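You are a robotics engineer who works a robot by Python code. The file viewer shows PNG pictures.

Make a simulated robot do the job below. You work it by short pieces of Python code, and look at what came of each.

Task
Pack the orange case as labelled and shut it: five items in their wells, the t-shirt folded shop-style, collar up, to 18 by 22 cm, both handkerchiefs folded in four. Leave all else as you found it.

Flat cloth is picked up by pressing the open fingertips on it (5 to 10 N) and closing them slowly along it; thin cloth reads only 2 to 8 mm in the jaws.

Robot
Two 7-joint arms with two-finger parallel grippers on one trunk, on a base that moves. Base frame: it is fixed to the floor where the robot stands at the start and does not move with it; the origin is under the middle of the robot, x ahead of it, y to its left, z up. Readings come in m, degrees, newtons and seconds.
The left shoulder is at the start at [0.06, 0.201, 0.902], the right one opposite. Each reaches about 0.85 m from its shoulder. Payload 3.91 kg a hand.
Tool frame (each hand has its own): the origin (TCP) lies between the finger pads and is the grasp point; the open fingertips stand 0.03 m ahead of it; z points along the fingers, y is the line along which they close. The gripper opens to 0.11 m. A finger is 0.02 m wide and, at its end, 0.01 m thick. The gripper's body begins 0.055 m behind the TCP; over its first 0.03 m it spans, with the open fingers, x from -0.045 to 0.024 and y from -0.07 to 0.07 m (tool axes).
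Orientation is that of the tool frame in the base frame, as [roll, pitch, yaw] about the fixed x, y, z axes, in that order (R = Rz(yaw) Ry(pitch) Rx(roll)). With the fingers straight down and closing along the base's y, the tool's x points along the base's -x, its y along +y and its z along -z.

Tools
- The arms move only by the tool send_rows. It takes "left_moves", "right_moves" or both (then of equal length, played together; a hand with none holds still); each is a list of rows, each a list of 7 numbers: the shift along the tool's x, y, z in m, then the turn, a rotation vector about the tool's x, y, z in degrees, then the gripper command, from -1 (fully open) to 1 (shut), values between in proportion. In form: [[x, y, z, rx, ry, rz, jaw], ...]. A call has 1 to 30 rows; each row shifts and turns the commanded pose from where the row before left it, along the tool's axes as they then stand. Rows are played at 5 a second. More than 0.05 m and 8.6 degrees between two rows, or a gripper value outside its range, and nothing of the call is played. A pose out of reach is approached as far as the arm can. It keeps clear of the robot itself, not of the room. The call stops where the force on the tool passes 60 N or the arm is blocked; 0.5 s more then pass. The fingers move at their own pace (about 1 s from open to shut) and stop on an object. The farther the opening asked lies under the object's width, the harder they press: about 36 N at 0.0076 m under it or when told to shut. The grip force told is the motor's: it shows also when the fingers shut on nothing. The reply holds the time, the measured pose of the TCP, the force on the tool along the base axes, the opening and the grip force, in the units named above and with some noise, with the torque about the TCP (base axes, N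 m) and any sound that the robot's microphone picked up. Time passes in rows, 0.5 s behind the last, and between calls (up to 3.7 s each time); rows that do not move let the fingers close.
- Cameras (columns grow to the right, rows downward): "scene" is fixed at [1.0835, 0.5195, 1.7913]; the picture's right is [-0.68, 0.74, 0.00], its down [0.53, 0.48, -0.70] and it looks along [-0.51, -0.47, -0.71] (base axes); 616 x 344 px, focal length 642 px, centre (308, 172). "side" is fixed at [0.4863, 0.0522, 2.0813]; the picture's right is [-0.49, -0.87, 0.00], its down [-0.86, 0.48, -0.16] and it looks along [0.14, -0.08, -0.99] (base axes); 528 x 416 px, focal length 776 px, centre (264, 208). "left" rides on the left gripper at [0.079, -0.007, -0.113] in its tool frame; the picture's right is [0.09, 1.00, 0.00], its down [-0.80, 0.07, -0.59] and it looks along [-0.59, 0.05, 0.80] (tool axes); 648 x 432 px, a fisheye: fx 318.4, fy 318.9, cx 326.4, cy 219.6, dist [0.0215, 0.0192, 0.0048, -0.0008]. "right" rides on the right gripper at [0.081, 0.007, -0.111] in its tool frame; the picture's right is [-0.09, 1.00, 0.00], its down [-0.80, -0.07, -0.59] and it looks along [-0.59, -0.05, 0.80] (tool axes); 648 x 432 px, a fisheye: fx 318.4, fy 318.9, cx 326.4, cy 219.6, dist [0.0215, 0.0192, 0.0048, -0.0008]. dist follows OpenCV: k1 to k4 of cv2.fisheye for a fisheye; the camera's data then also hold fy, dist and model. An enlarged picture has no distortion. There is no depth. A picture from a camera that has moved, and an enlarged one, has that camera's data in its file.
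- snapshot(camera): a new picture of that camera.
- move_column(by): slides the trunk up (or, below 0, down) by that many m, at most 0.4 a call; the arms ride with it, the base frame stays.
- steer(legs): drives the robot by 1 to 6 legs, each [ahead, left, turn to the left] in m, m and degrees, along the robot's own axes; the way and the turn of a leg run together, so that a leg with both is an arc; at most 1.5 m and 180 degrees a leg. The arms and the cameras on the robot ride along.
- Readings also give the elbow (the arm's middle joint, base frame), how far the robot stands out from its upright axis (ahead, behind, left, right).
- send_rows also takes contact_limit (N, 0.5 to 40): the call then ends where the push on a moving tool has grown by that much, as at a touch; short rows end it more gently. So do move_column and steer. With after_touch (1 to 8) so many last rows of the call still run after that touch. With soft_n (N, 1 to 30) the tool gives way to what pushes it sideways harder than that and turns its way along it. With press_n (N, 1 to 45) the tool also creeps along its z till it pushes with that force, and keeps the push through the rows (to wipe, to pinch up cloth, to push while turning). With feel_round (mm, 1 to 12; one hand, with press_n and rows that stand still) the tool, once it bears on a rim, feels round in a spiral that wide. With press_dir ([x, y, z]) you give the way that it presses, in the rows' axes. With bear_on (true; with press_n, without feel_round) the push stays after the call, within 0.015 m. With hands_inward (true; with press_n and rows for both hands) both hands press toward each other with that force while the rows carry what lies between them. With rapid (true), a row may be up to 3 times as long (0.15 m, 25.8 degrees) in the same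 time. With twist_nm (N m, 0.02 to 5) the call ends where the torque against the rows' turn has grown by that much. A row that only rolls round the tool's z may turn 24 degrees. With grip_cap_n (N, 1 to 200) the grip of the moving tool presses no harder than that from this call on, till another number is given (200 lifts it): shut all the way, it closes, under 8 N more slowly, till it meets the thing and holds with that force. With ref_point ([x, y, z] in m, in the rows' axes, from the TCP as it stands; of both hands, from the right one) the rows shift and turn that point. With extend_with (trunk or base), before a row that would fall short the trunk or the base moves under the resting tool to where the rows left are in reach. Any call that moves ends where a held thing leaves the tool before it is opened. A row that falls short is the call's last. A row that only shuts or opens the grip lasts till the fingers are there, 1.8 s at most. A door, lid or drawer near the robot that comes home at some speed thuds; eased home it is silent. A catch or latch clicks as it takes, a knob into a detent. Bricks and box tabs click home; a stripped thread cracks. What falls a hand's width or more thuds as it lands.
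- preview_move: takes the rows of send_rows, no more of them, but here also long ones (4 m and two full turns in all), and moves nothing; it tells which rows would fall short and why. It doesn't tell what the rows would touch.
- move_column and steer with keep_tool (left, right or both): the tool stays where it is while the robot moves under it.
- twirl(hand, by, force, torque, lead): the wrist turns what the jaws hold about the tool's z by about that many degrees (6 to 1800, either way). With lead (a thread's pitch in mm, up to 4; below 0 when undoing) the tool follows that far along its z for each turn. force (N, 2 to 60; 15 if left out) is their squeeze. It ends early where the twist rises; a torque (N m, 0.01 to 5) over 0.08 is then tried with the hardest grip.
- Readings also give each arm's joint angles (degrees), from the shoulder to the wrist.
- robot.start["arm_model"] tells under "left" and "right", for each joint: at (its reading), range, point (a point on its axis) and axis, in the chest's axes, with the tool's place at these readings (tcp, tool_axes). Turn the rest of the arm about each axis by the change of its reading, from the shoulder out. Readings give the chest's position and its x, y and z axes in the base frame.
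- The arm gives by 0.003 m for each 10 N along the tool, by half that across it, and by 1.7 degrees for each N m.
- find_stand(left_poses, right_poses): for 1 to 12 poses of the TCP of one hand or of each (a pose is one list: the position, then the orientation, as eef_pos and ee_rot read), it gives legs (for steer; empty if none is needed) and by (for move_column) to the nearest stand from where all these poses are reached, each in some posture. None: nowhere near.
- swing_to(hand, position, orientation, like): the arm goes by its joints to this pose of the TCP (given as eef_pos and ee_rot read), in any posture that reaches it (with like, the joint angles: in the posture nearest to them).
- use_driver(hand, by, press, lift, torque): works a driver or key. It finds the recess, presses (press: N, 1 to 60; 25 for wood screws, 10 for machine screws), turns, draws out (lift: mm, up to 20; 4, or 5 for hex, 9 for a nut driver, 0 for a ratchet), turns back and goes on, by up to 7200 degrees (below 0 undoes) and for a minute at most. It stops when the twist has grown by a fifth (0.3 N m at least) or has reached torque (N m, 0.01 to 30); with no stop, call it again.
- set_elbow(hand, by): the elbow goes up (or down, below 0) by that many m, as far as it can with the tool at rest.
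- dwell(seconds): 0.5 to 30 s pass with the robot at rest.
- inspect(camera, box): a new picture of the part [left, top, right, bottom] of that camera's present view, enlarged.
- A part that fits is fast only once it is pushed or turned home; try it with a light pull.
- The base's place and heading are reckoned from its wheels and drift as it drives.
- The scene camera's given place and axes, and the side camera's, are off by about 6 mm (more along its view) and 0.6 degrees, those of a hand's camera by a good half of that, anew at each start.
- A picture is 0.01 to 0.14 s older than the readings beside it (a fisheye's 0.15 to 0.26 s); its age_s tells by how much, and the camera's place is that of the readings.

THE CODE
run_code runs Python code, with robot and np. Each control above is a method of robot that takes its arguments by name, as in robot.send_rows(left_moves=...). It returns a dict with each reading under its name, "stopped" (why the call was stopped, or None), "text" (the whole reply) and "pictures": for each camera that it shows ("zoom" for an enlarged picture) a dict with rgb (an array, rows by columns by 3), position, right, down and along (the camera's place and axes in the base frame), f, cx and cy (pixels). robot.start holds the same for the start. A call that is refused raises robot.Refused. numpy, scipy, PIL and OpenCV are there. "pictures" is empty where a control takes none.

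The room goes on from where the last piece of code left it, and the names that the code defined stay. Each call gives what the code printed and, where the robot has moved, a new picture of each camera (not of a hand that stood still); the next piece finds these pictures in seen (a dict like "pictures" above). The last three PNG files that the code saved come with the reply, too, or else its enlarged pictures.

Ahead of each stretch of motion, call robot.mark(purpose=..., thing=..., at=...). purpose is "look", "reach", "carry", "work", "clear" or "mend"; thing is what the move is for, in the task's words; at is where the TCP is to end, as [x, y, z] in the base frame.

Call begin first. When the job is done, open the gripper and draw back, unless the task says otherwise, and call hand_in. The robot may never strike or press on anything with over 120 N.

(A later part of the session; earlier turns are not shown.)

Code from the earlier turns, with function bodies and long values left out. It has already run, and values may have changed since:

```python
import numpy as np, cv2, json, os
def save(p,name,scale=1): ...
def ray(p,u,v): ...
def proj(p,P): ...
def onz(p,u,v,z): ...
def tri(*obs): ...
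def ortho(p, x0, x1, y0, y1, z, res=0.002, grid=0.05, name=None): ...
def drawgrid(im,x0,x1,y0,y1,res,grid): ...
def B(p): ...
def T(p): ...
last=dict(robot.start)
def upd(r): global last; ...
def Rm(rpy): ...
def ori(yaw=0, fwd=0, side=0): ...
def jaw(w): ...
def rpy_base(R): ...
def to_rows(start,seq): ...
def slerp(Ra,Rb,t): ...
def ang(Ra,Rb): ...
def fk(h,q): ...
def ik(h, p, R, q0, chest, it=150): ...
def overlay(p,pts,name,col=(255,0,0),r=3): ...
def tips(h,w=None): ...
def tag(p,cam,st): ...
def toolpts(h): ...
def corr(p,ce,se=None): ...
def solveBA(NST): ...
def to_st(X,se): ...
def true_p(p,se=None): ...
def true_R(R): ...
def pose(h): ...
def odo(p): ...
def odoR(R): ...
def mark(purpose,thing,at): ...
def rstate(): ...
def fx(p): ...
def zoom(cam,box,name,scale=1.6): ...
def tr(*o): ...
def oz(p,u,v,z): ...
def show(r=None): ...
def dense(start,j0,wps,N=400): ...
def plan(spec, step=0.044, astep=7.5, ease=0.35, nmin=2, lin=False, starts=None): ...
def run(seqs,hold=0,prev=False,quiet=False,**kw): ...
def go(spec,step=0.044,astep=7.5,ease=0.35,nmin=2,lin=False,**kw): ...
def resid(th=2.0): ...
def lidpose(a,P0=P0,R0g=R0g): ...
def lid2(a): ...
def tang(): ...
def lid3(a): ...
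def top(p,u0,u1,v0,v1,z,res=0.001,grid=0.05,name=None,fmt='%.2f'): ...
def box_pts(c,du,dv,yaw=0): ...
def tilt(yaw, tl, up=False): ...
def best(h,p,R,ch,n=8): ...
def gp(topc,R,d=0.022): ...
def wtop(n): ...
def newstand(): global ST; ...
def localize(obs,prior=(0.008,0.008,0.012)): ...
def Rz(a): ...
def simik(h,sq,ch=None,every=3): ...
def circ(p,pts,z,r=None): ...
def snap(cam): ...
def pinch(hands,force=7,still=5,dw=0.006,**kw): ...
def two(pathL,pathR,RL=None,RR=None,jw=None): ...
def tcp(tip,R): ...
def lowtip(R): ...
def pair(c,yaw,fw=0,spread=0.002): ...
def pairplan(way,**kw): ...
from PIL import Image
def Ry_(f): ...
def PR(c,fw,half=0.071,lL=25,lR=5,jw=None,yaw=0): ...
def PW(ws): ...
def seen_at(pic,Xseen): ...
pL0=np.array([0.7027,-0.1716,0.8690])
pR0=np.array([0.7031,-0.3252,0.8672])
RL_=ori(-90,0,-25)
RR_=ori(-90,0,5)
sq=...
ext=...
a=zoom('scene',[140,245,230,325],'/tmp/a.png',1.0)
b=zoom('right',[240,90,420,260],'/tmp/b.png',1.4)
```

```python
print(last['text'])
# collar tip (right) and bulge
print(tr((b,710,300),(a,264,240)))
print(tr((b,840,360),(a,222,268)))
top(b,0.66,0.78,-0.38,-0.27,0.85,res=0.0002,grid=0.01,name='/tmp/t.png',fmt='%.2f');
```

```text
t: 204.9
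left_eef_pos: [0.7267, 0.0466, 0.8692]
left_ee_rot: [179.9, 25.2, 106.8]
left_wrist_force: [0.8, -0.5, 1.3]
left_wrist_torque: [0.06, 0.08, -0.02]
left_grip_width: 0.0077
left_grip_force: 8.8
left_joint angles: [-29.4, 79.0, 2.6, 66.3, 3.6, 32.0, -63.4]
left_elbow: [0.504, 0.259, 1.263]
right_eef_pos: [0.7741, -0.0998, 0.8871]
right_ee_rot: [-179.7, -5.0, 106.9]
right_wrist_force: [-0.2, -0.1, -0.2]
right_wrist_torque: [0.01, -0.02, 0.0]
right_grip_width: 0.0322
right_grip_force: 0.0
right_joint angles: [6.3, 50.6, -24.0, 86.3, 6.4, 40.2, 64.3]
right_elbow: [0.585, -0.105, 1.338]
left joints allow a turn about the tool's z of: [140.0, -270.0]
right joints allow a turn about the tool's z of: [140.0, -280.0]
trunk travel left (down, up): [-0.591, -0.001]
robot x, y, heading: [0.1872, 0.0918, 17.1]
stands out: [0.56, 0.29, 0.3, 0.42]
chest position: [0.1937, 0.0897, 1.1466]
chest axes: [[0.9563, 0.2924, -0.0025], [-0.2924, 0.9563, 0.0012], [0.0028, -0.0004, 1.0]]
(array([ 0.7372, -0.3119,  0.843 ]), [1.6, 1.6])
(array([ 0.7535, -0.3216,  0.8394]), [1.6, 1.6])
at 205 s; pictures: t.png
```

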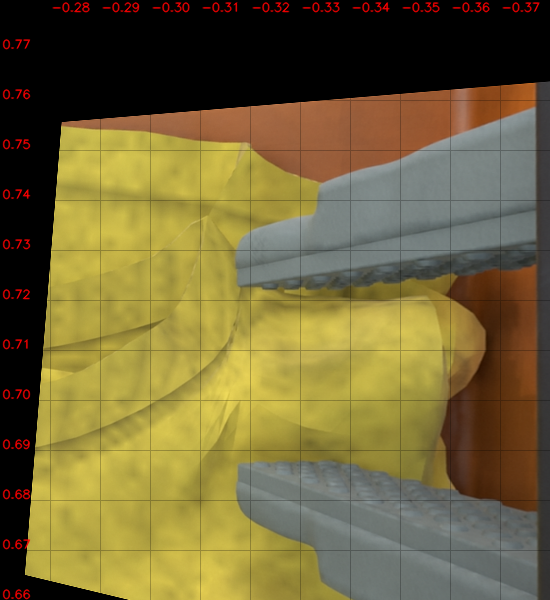

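```python
r=go({'right':[((0.681,-0.3255,0.888),RR_,jaw(0.032)),((0.680,-0.3255,0.869),RR_,jaw(0.032))]},quiet=True)
r=pinch(['right'],5,still=2)
pR1=pose('right')[0]; pL1=pose('left')[0]
d=np.array([-0.012,0.003,0.10])
sq=plan({'left':[(pL1+d,RL_,1.0)],'right':[(pR1+d+[0,0,0.0],RR_,1.0)]})
sq={h:[(pose(h)[0],pose(h)[1],1.0)]*3+s for h,s in sq.items()}
r=run(sq)
a=zoom('scene',[130,190,310,344],'/tmp/a.png',1.6)
```

```text
| right joints allow a turn about the tool's z of: [150.0, -280.0]
left p [ 0.7025 -0.1719  0.8691] z [ 0.001 -0.426 -0.905] y [1.    0.    0.002] w 0.0077 gf 8.2 F [ 0.5 -0.8  1.5] el [0.55 0.1  1.26] q [-29.4, 79.1, 2.6, 66.2, 3.6, 32.1, -63.5]
right p [ 0.6803 -0.3253  0.8682] z [ 0.003  0.087 -0.996] y [1.    0.004 0.003] w 0.0073 gf 14.5 F [0.5 0.3 4.9] el [ 0.52 -0.28  1.34] q [7.9, 50.3, -23.2, 91.9, 6.9, 34.2, 62.0]
robot [0.2045 0.0239 1.1466 0.1674] t 213.3 [-0.591, -0.001]
  | left joints allow a turn about the tool's z of: [150.0, -260.0]
  | right joints allow a turn about the tool's z of: [150.0, -280.0]
left p [ 0.6905 -0.1689  0.9684] z [ 0.001 -0.426 -0.905] y [1.    0.    0.002] w 0.0077 gf 7.9 F [ 0.7 -0.8 -0.4] el [0.52 0.11 1.33] q [-34.3, 66.2, 0.4, 72.3, 6.1, 38.6, -60.4]
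right p [ 0.668  -0.3225  0.9663] z [ 0.001  0.089 -0.996] y [1.    0.003 0.002] w 0.0066 gf 12.7 F [-0.1  0.2 -0.8] el [ 0.46 -0.27  1.4 ] q [0.1, 36.6, -27.8, 96.1, 3.4, 44.6, 65.5]
robot [0.2047 0.0236 1.146  0.1674] t 215.4 [-0.591, -0.001]
at 215 s; pictures: scene, right, left, side, a.png
```

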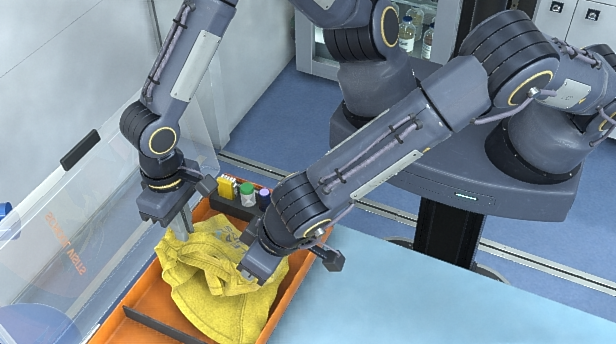

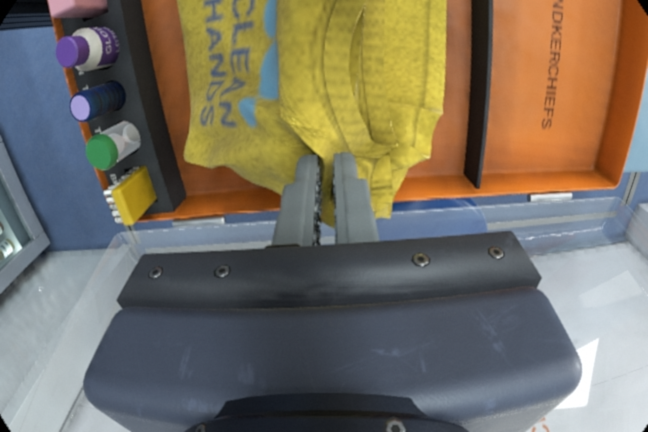

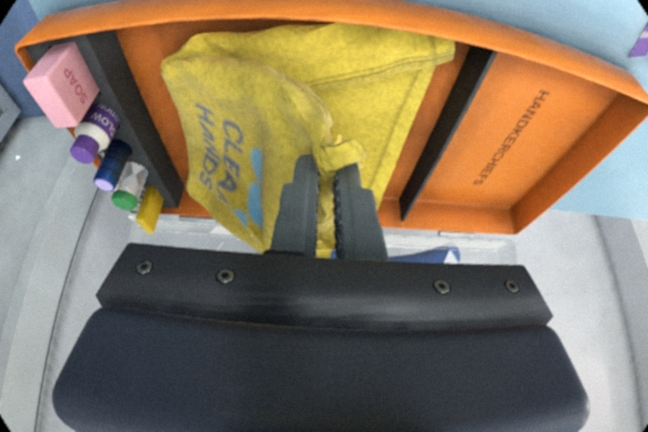

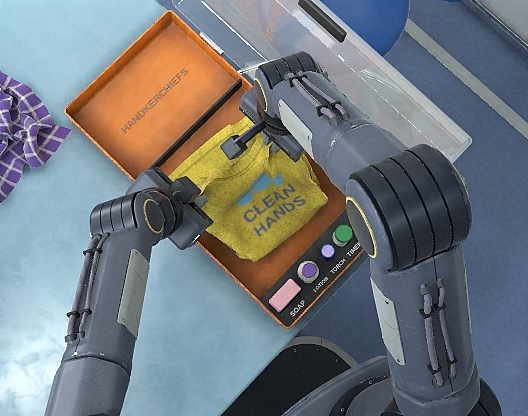

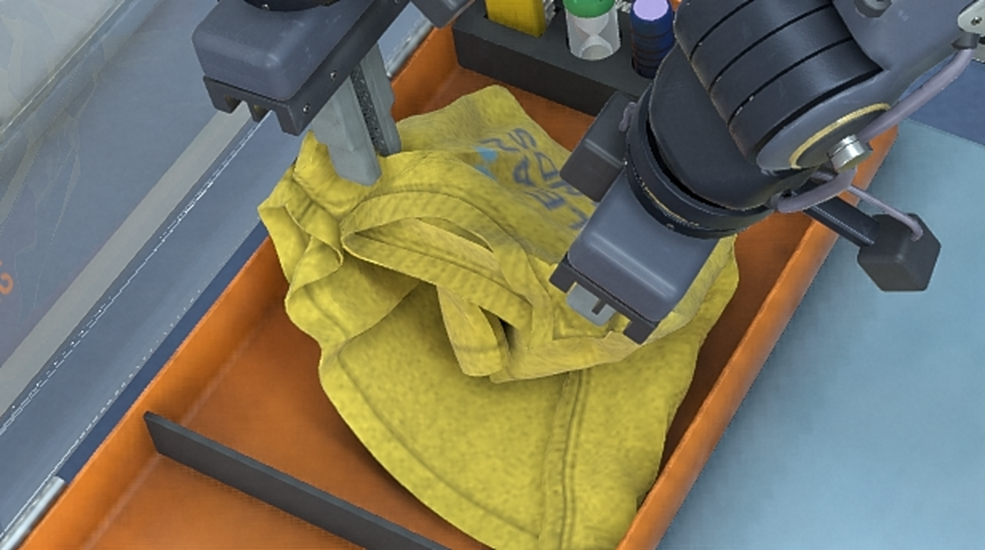

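```python
a=zoom('scene',[145,215,235,305],'/tmp/a.png',2.2)
b=zoom('right',[260,70,460,250],'/tmp/b.png',1.6)
```

```text
at 219 s; pictures: a.png, b.png
```

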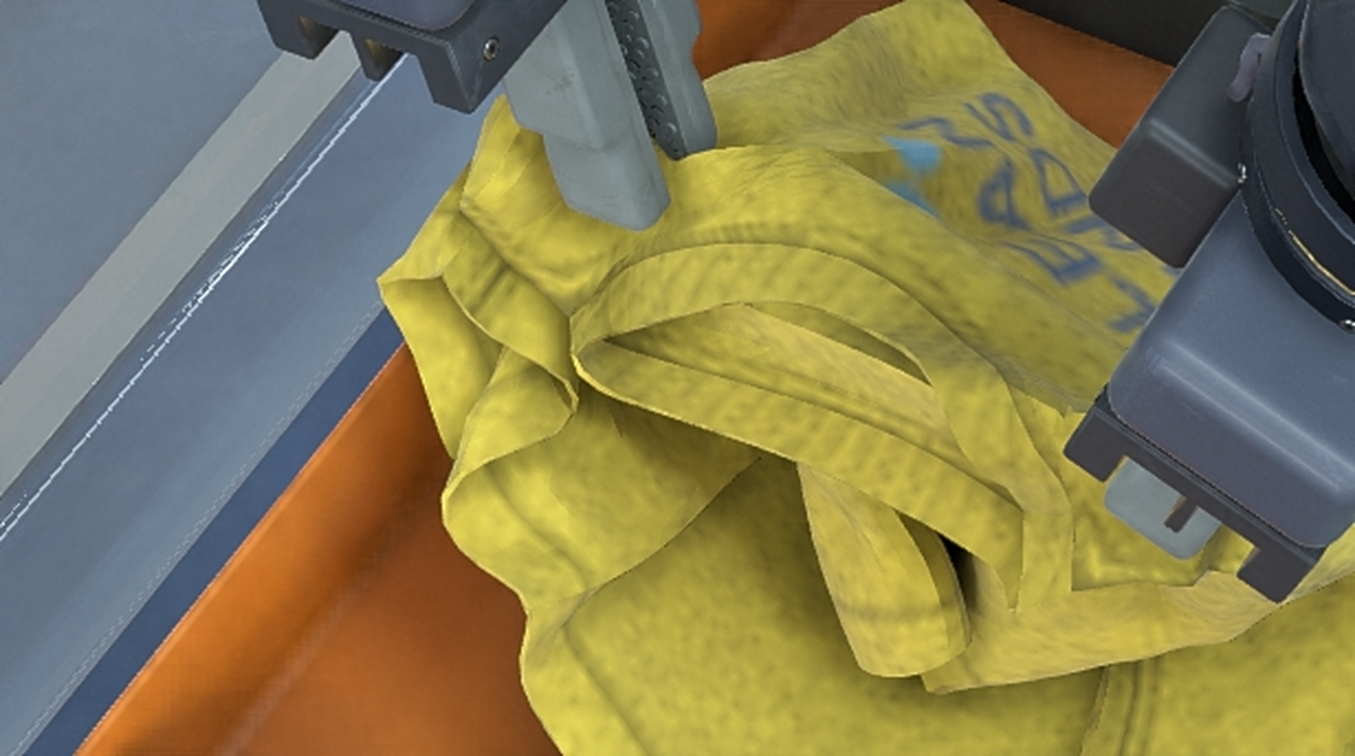

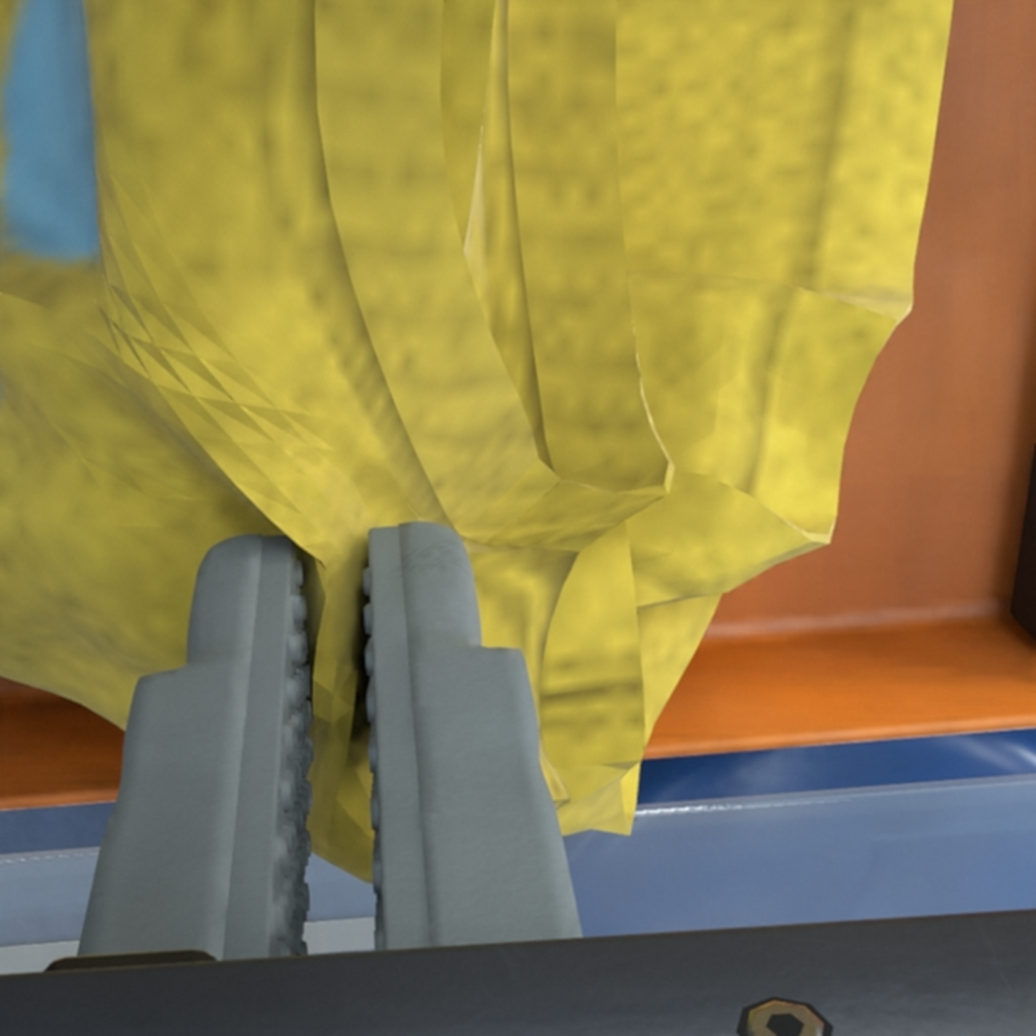

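```python
mark('mend','t-shirt',(0.70,-0.30,0.895))
pLd=np.array([0.706,-0.176,0.871]); pRd=np.array([0.686,-0.330,0.872])
sq=plan({'left':[(pLd+[-0.002,0.001,0.03],RL_,1.0),(pLd,RL_,1.0)],'right':[(pRd+[-0.002,0.001,0.03],RR_,1.0),(pRd,RR_,1.0)]})
RR2=ori(-90,0,9)
ext=[(pRd,RR_,jaw(x)) for x in (0.02,0.035,0.04,0.04)]+[(pRd+[0.002,0,0.018],RR_,jaw(0.04)),(pRd+[0.008,0.008,0.034],ori(-90,0,7),jaw(0.04)),(np.array([0.703,-0.306,0.91]),RR2,jaw(0.04))]
sq['right']+=ext; sq['left']+=[sq['left'][-1]]*len(ext)
pr=run(sq,prev=True)
if 'every row' in pr['text']:
    r=run(sq)
    a=zoom('scene',[145,235,255,335],'/tmp/a.png',2.2)
    b=zoom('right',[220,30,460,250],'/tmp/b.png',1.6)
```

```text
11 rows; every row is in reach
  | left joints allow a turn about the tool's z of: [140.0, -270.0]
  | right joints allow a turn about the tool's z of: [140.0, -280.0]
left p [ 0.7065 -0.1754  0.8717] z [-0.003 -0.418 -0.909] y [ 1.    -0.    -0.003] w 0.0077 gf 8.3 F [ 0.4 -0.5  0.9] el [0.55 0.09 1.26] q [-30.4, 79.5, 1.4, 64.3, 4.9, 34.0, -63.5]
right p [ 0.7037 -0.3053  0.91  ] z [ 0.001  0.15  -0.989] y [ 1.    -0.006  0.   ] w 0.0395 gf 0.0 F [-0.3 -0.  -0.3] el [ 0.51 -0.28  1.35] q [5.1, 47.2, -22.9, 88.3, 8.7, 42.8, 63.8]
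robot [0.205  0.0237 1.146  0.1674] t 222.1 [-0.591, -0.001]
at 222 s; pictures: scene, right, left, side, a.png, b.png
```

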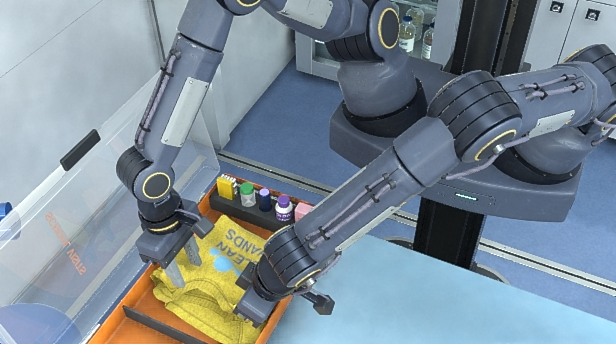

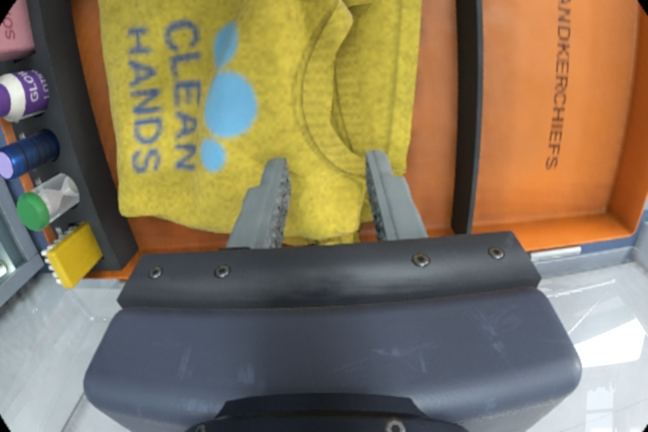

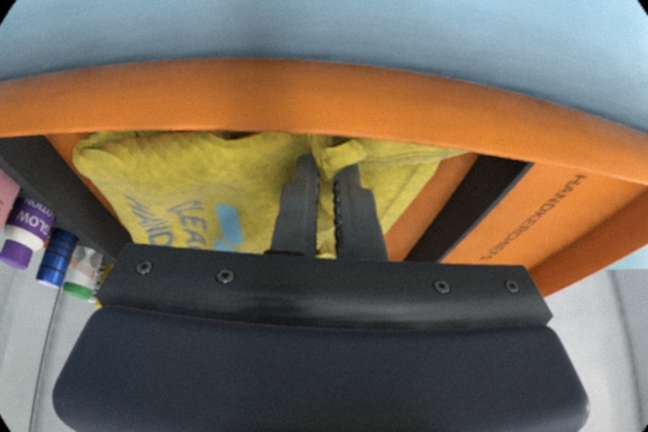

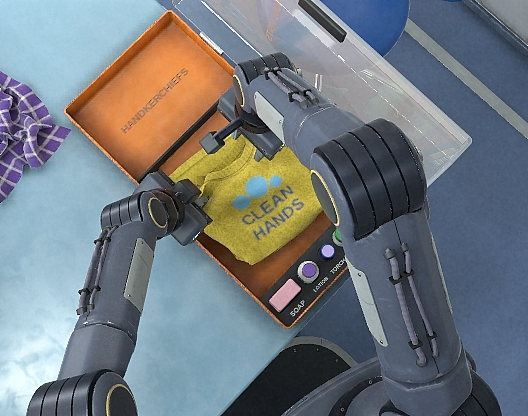

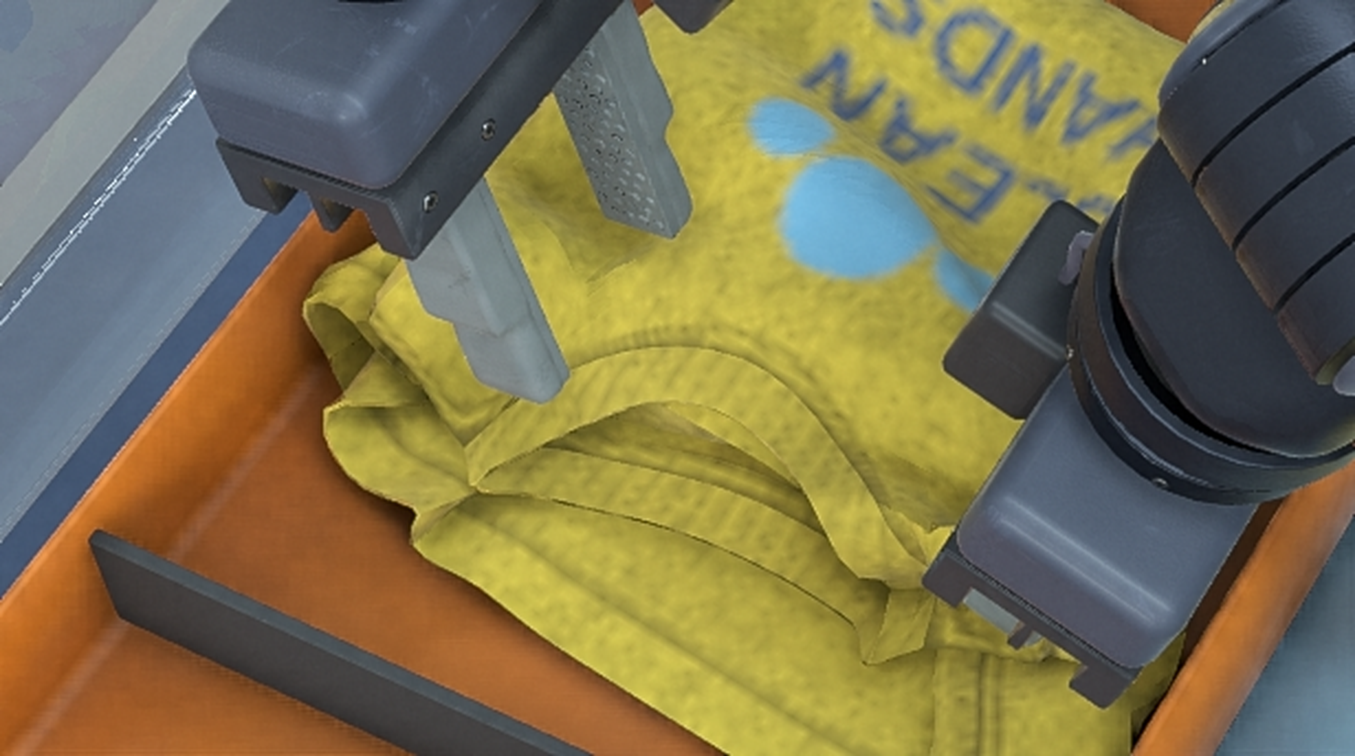

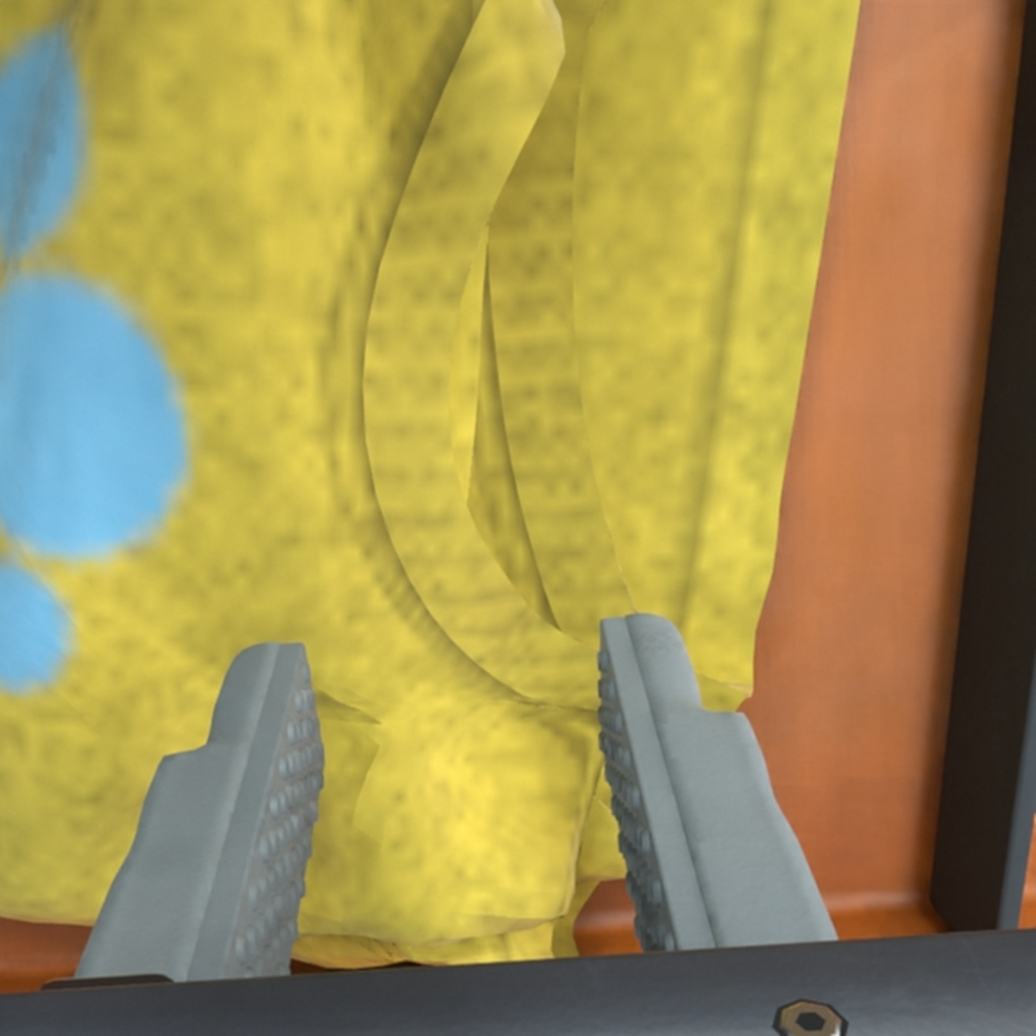

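```python
def zscan(p1,p2,u,v,zs,half=0.012):
    out=[]
    for z in zs:
        i1=cv2.cvtColor(top(p1,u-half,u+half,v-half,v+half,z,res=0.0003,grid=0),cv2.COLOR_RGB2GRAY).astype(float)
        i2=cv2.cvtColor(top(p2,u-half,u+half,v-half,v+half,z,res=0.0003,grid=0),cv2.COLOR_RGB2GRAY).astype(float)
        f=lambda im: cv2.GaussianBlur(im,(0,0),2)-cv2.GaussianBlur(im,(0,0),12)
        i1=f(i1); i2=f(i2); out.append((i1*i2).sum()/np.sqrt((i1**2).sum()*(i2**2).sum()+1e-9))
    k=int(np.argmax(out)); return round(zs[k],3),round(out[k],2)
print(tr((b,467,500),(a,668,401)), tr((b,550,625),(a,545,447)), tr((b,380,720),(a,590,275)))
ims=[top(b,0.64,0.78,-0.38,-0.22,0.855,res=0.0003,grid=0.02),top(a,0.64,0.78,-0.38,-0.22,0.855,res=0.0003,grid=0.02)]
Image.fromarray(np.hstack(ims)).save('/tmp/t.png')
```

```text
(array([ 0.7067, -0.2782,  0.8613]), [0.6, 0.6]) (array([ 0.7195, -0.3048,  0.8428]), [0.8, 0.8]) (array([ 0.6914, -0.3068,  0.874 ]), [0.5, 0.5])
at 222 s; pictures: t.png
```

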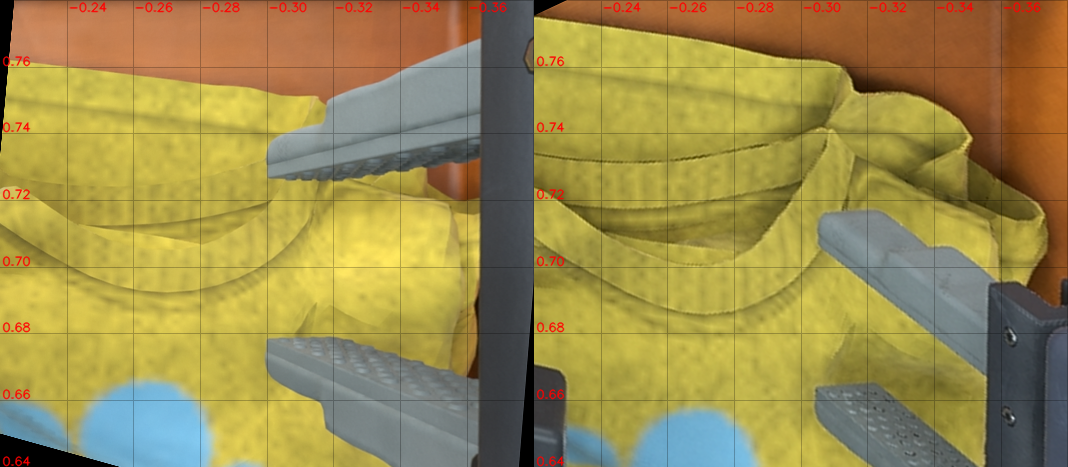

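```python
pg=tcp((0.697,-0.297,0.8465),RR2)
sq=plan({'right':[(pg+[0,0,0.02],RR2,jaw(0.042)),(pg,RR2,jaw(0.042))]})
sq['right']+=[(pg,RR2,jaw(x)) for x in (0.035,0.028,0.021,0.014,0.007,0.0)]+[(pg,RR2,1.0)]*3
r=run(sq)
b=zoom('right',[220,30,460,250],'/tmp/b.png',1.2)
```

```text
| right joints allow a turn about the tool's z of: [140.0, -280.0]
left p [ 0.7064 -0.1755  0.8717] z [-0.003 -0.418 -0.909] y [ 1.    -0.    -0.003] w 0.0077 gf 7.9 F [ 0.6 -0.7  0.7] el [0.55 0.09 1.26] q [-30.4, 79.5, 1.4, 64.3, 4.9, 34.0, -63.5]
right p [ 0.6964 -0.3022  0.876 ] z [-0.004  0.16  -0.987] y [ 1.     0.003 -0.003] w 0.0018 gf 25.6 F [ 0.1 -0.2  0. ] el [ 0.52 -0.28  1.33] q [7.6, 50.7, -21.3, 89.0, 9.8, 38.7, 61.7]
robot [0.2049 0.0237 1.146  0.1674] t 226.7 [-0.591, -0.001]
at 227 s; pictures: scene, right, side, b.png
```

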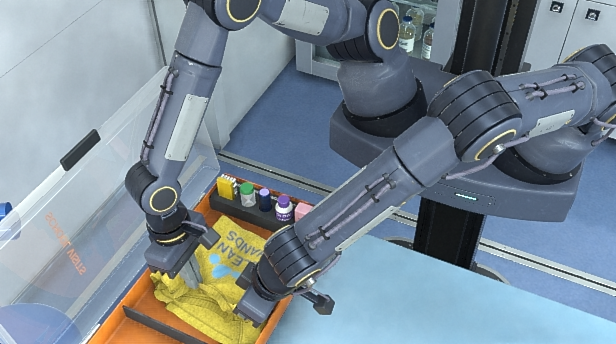

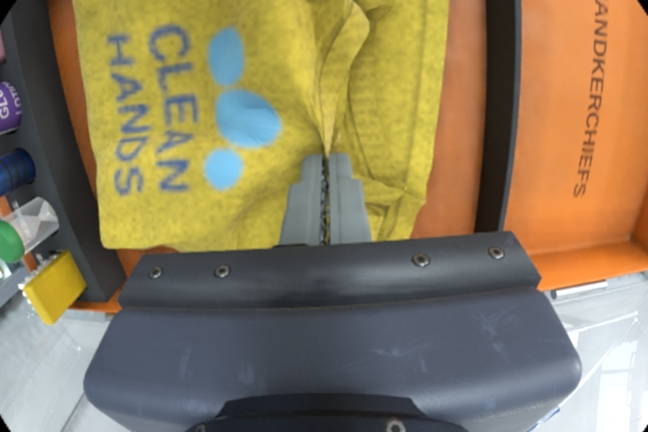

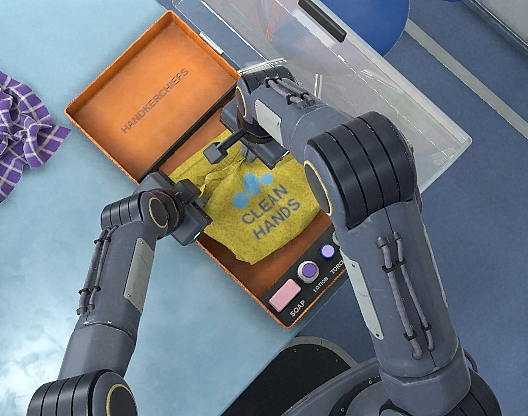

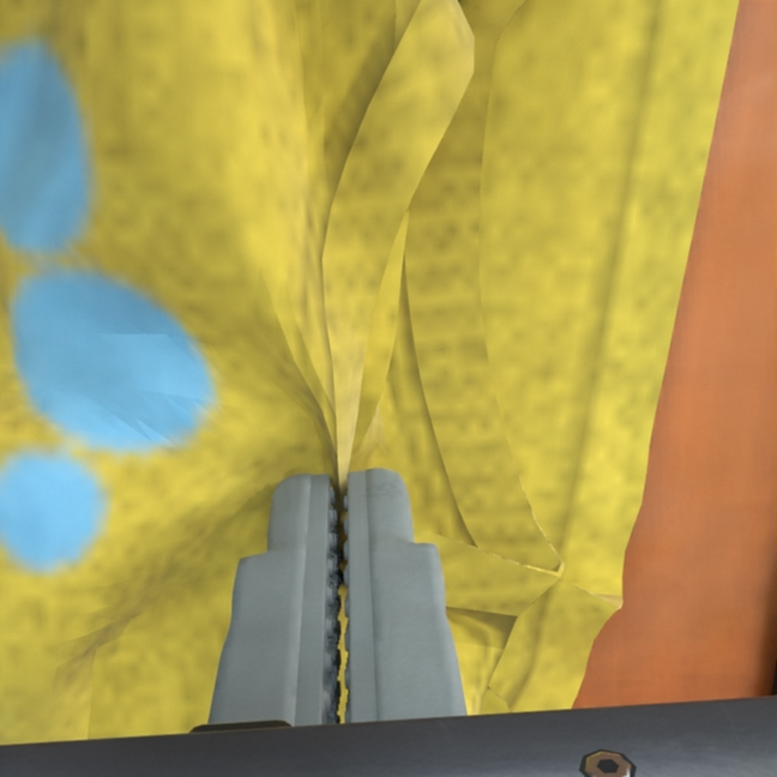

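```python
def tipof(h): p,R=pose(h); return p+0.03*R[:,2]
c0=(tipof('left')+tipof('right'))/2; dL=tipof('left')-c0; dR=tipof('right')-c0
print(c0,dL,dR)
def PH(c,fw,jw=1.0,k=1.0):
    c=np.array(c,float); RL=Ry_(fw)@ori(-90,0,-25); RR=Ry_(fw)@ori(-90,0,9)
    dl=np.array([dL[0]*k,dL[1]+0.001,dL[2]*k]); 
    return {'left':(tcp(c+dl,RL),RL,jw),'right':(tcp(c-dl,RR),RR,jw)}
ws=[PH((0.69,-0.242,0.95),0),PH((0.69,-0.235,1.14),22,k=0.5),PH((0.72,-0.20,1.27),48,k=0),PH((0.77,-0.10,1.295),56,k=0),PH((0.84,0.05,1.27),58,k=0)]
mark('mend','t-shirt',ws[-1]['left'][0])
pr=go(PW(ws),prev=True,step=0.036)
if 'every row' in pr['text']: r=go(PW(ws),step=0.036,hold=2)
```

```text
[ 0.7013 -0.2427  0.8454] [ 0.005   0.0547 -0.001 ] [-0.005  -0.0547  0.001 ]
22 rows; every row is in reach
  | left joints allow a turn about the tool's z of: [120.0, -320.0]
  | right joints allow a turn about the tool's z of: [120.0, -320.0]
left p [0.8152 0.1184 1.2836] z [ 0.769 -0.425 -0.477] y [0.527 0.001 0.85 ] w 0.007 gf 5.3 F [-1.  -1.1  0.7] el [0.37 0.32 1.45] q [-9.0, 19.6, 7.2, 90.2, -1.0, 16.8, -99.0]
right p [ 0.8149 -0.0111  1.2865] z [ 0.838  0.157 -0.522] y [ 0.529 -0.005  0.848] w 0.0018 gf 25.7 F [ 0.1  0.5 -0.7] el [ 0.38 -0.19  1.46] q [-39.0, 25.6, -14.1, 87.2, -52.7, 25.4, 143.6]
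robot [0.2042 0.0253 1.1464 0.1674] t 232.6 [-0.591, -0.001]
at 233 s; pictures: scene, right, left, side
```

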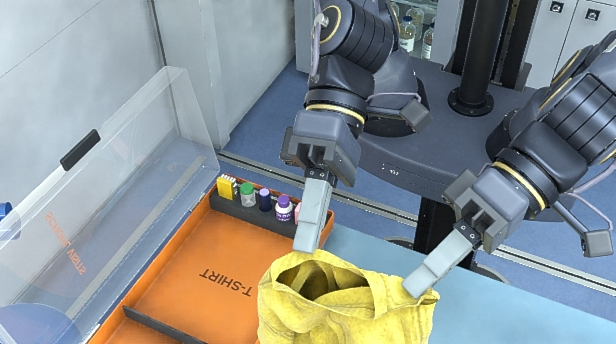

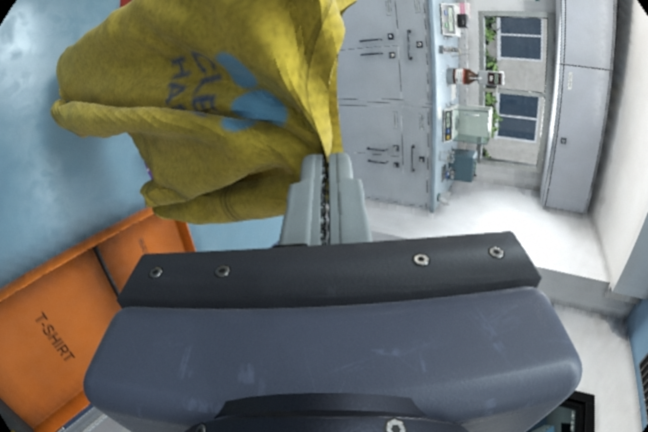

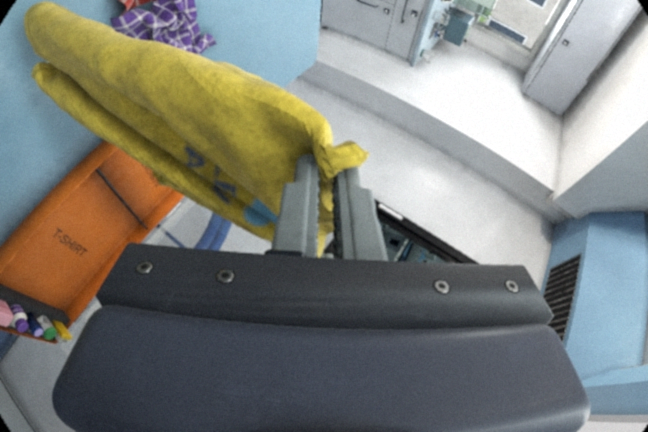

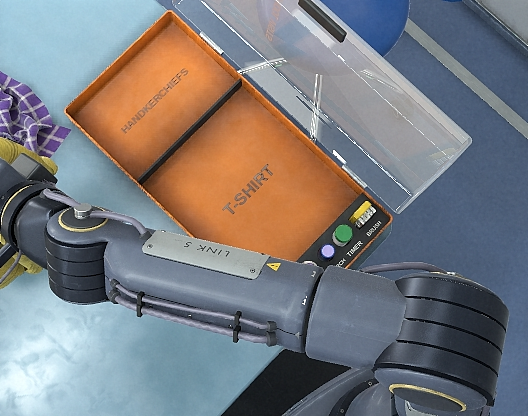

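```python
a=zoom('right',[20,0,360,260],'/tmp/a.png',1.6)
b=zoom('left',[0,0,380,280],'/tmp/b.png',1.6)
c=zoom('scene',[240,220,460,344],'/tmp/c.png',1.8)
```

```text
at 234 s; pictures: a.png, b.png, c.png
```

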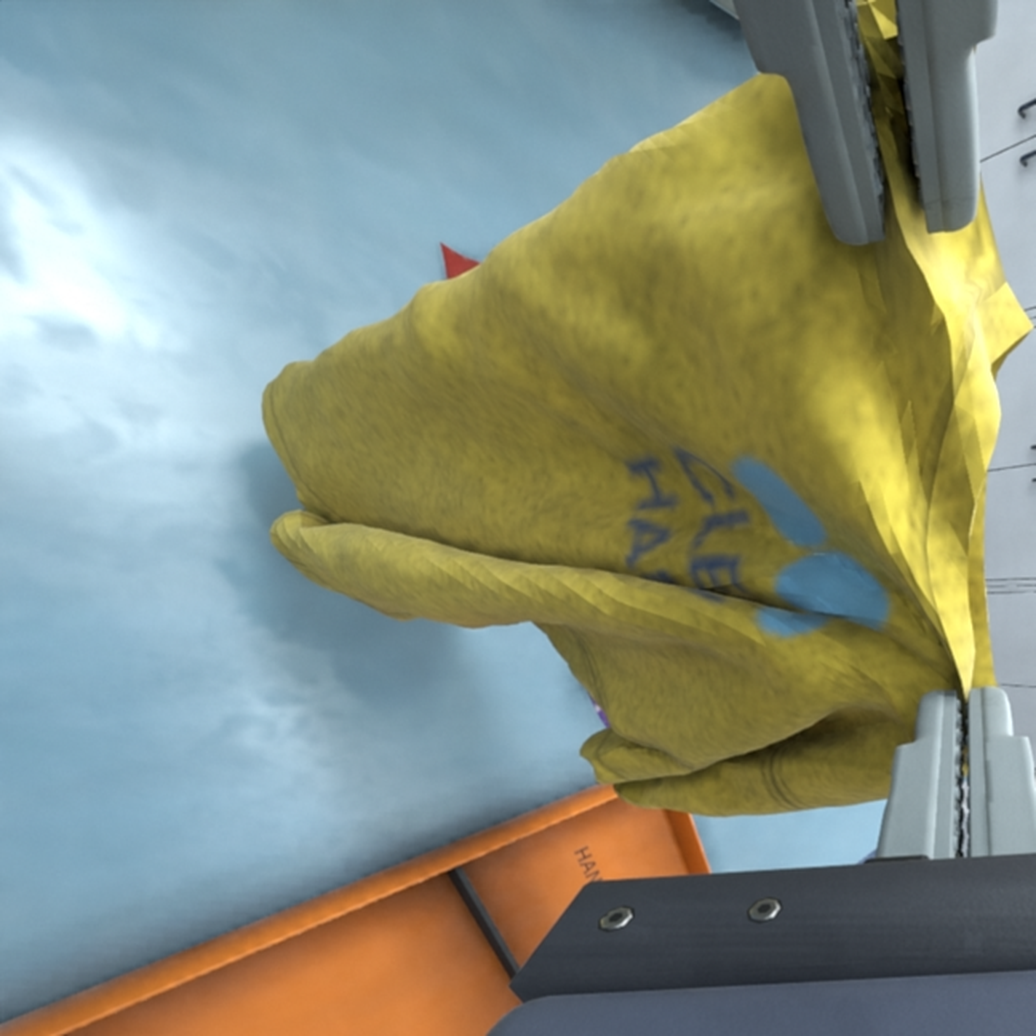

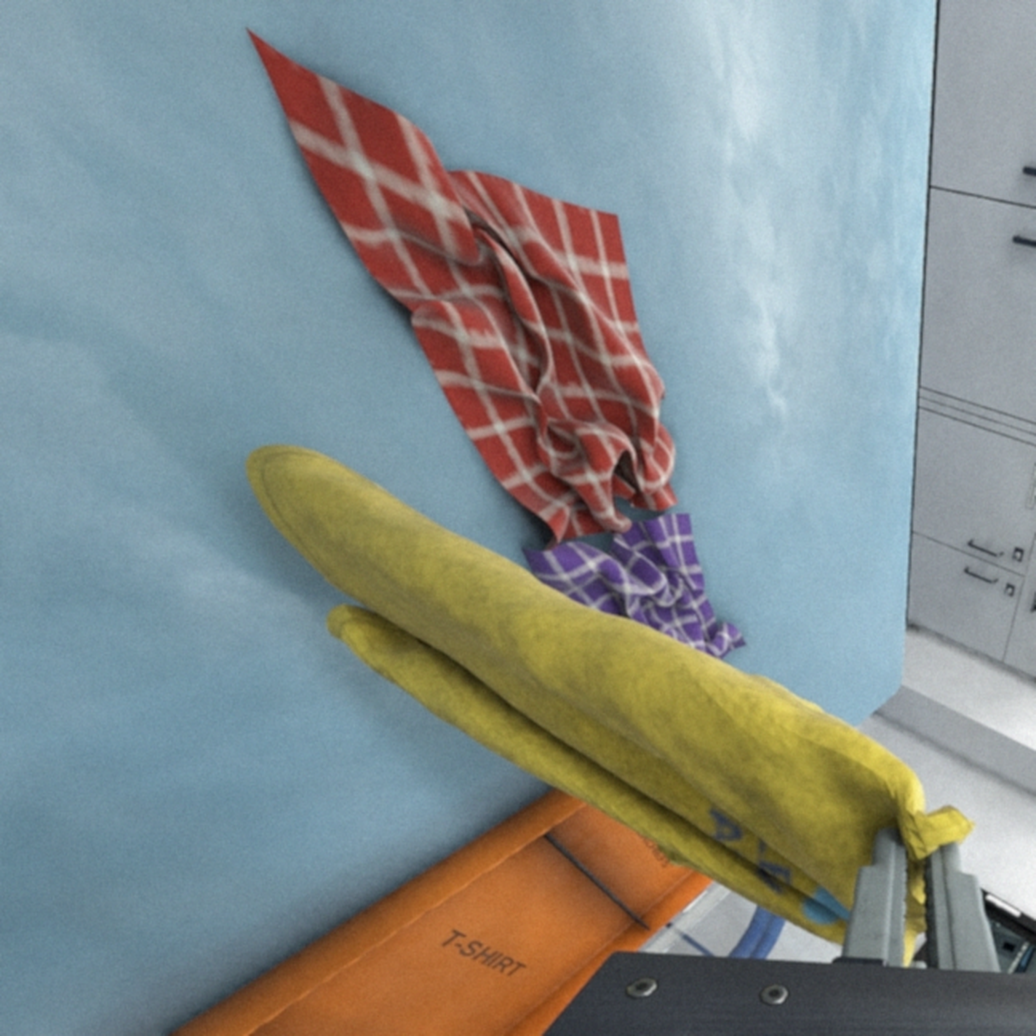

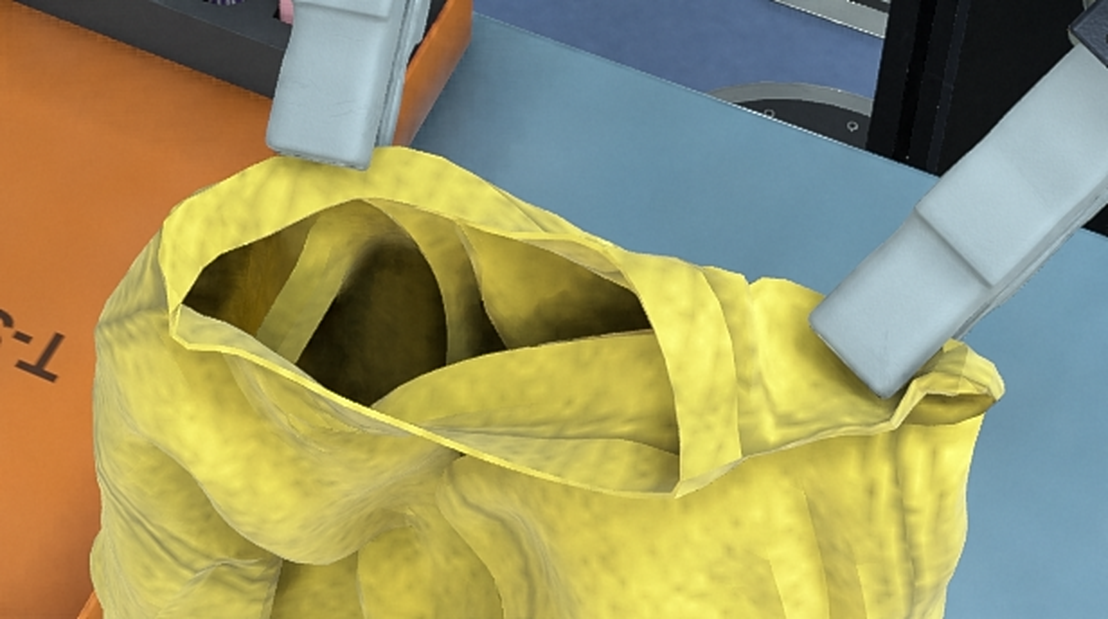

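```python
print(tr((a,264,400),(b,256,485)), tr((a,272,528),(b,329,620)))
print(tr((a,442,243),(b,248,30)))
print(oz(b,248,30,0.823),oz(b,617,214,0.823),oz(b,556,543,0.825),oz(b,677,505,0.825),oz(b,524,549,0.823),oz(b,690,514,0.823))
```

```text
(array([0.816 , 0.1235, 0.8864]), [2.0, 2.0]) (array([0.7945, 0.0683, 0.8833]), [1.7, 1.7])
(array([0.961 , 0.231 , 0.8032]), [2.9, 2.9])
[0.9499 0.2316 0.823 ] [1.1152 0.1887 0.823 ] [0.9628 0.0439 0.825 ] [1.0891 0.04   0.825 ] [0.9375 0.0462 0.823 ] [1.1021 0.0296 0.823 ]
at 234 s; pictures: none, as the robot has not moved
```

```python
vc=0.078
ws=[PH((0.93,0.07,1.262),60,k=0),PH((0.945,vc,1.225),58,k=0),PH((0.90,vc,1.178),52,k=0),PH((0.80,vc,1.10),42,k=0),PH((0.69,vc,1.005),30,k=0),PH((0.59,vc,0.915),19,k=0),PH((0.53,vc,0.86),12,k=0),PH((0.518,vc,0.838),10,k=0)]
mark('mend','t-shirt',ws[-1]['left'][0])
pr=go(PW(ws),prev=True,step=0.03)
if 'every row' in pr['text']: r=go(PW(ws),step=0.03,hold=1)
```

```text
25 rows; every row is in reach
  | left joints allow a turn about the tool's z of: [150.0, -360.0]
  | right joints allow a turn about the tool's z of: [170.0, -220.0]
left p [0.513  0.1459 0.8652] z [ 0.164 -0.421 -0.892] y [0.984 0.005 0.178] w 0.0066 gf 5.0 F [ 0.4 -0.7  1.5] el [0.51 0.39 1.32] q [20.2, 50.4, 10.7, 137.3, 4.0, -15.3, -111.6]
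right p [0.5135 0.0167 0.8663] z [ 0.177  0.153 -0.972] y [ 0.984 -0.002  0.178] w 0.0018 gf 26.0 F [-0.1 -0.1 -0.1] el [ 0.45 -0.02  1.38] q [-50.4, 61.5, -21.1, 129.4, -18.6, -10.6, 146.2]
robot [0.2039 0.026  1.147  0.1674] t 239.8 [-0.591, -0.001]
at 240 s; pictures: scene, right, left, side
```

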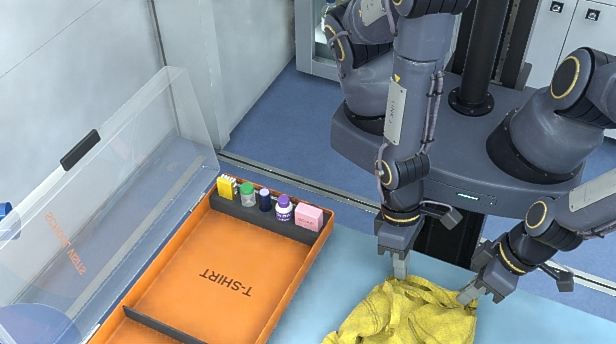

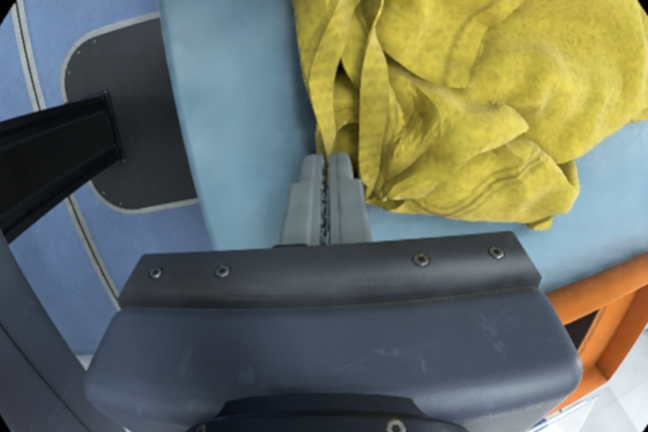

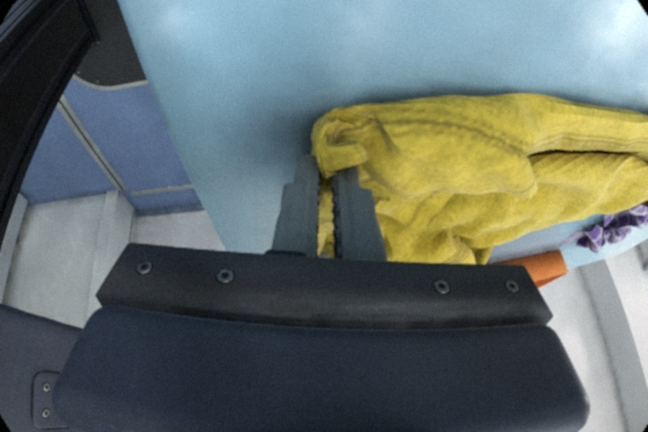

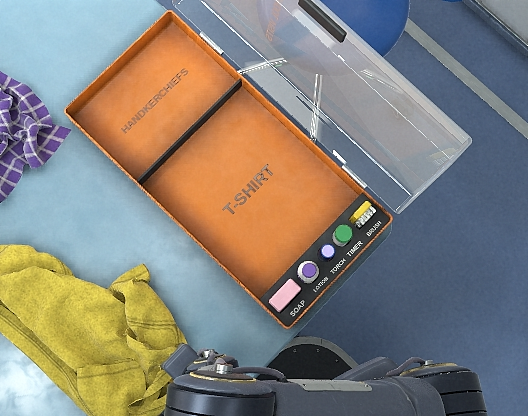

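```python
s1=zoom('side',[0,216,254,416],'/tmp/s.png',2)
a=zoom('right',[260,0,648,300],'/tmp/a.png',1.6)
t1=top(s1,0.44,0.96,-0.14,0.26,0.835,res=0.0006,grid=0.05)
t2=top(a,0.44,0.96,-0.14,0.26,0.835,res=0.0006,grid=0.05)
Image.fromarray(np.hstack([t1,t2])).save('/tmp/t.png')
```

```text
at 240 s; pictures: s.png, a.png, t.png
```

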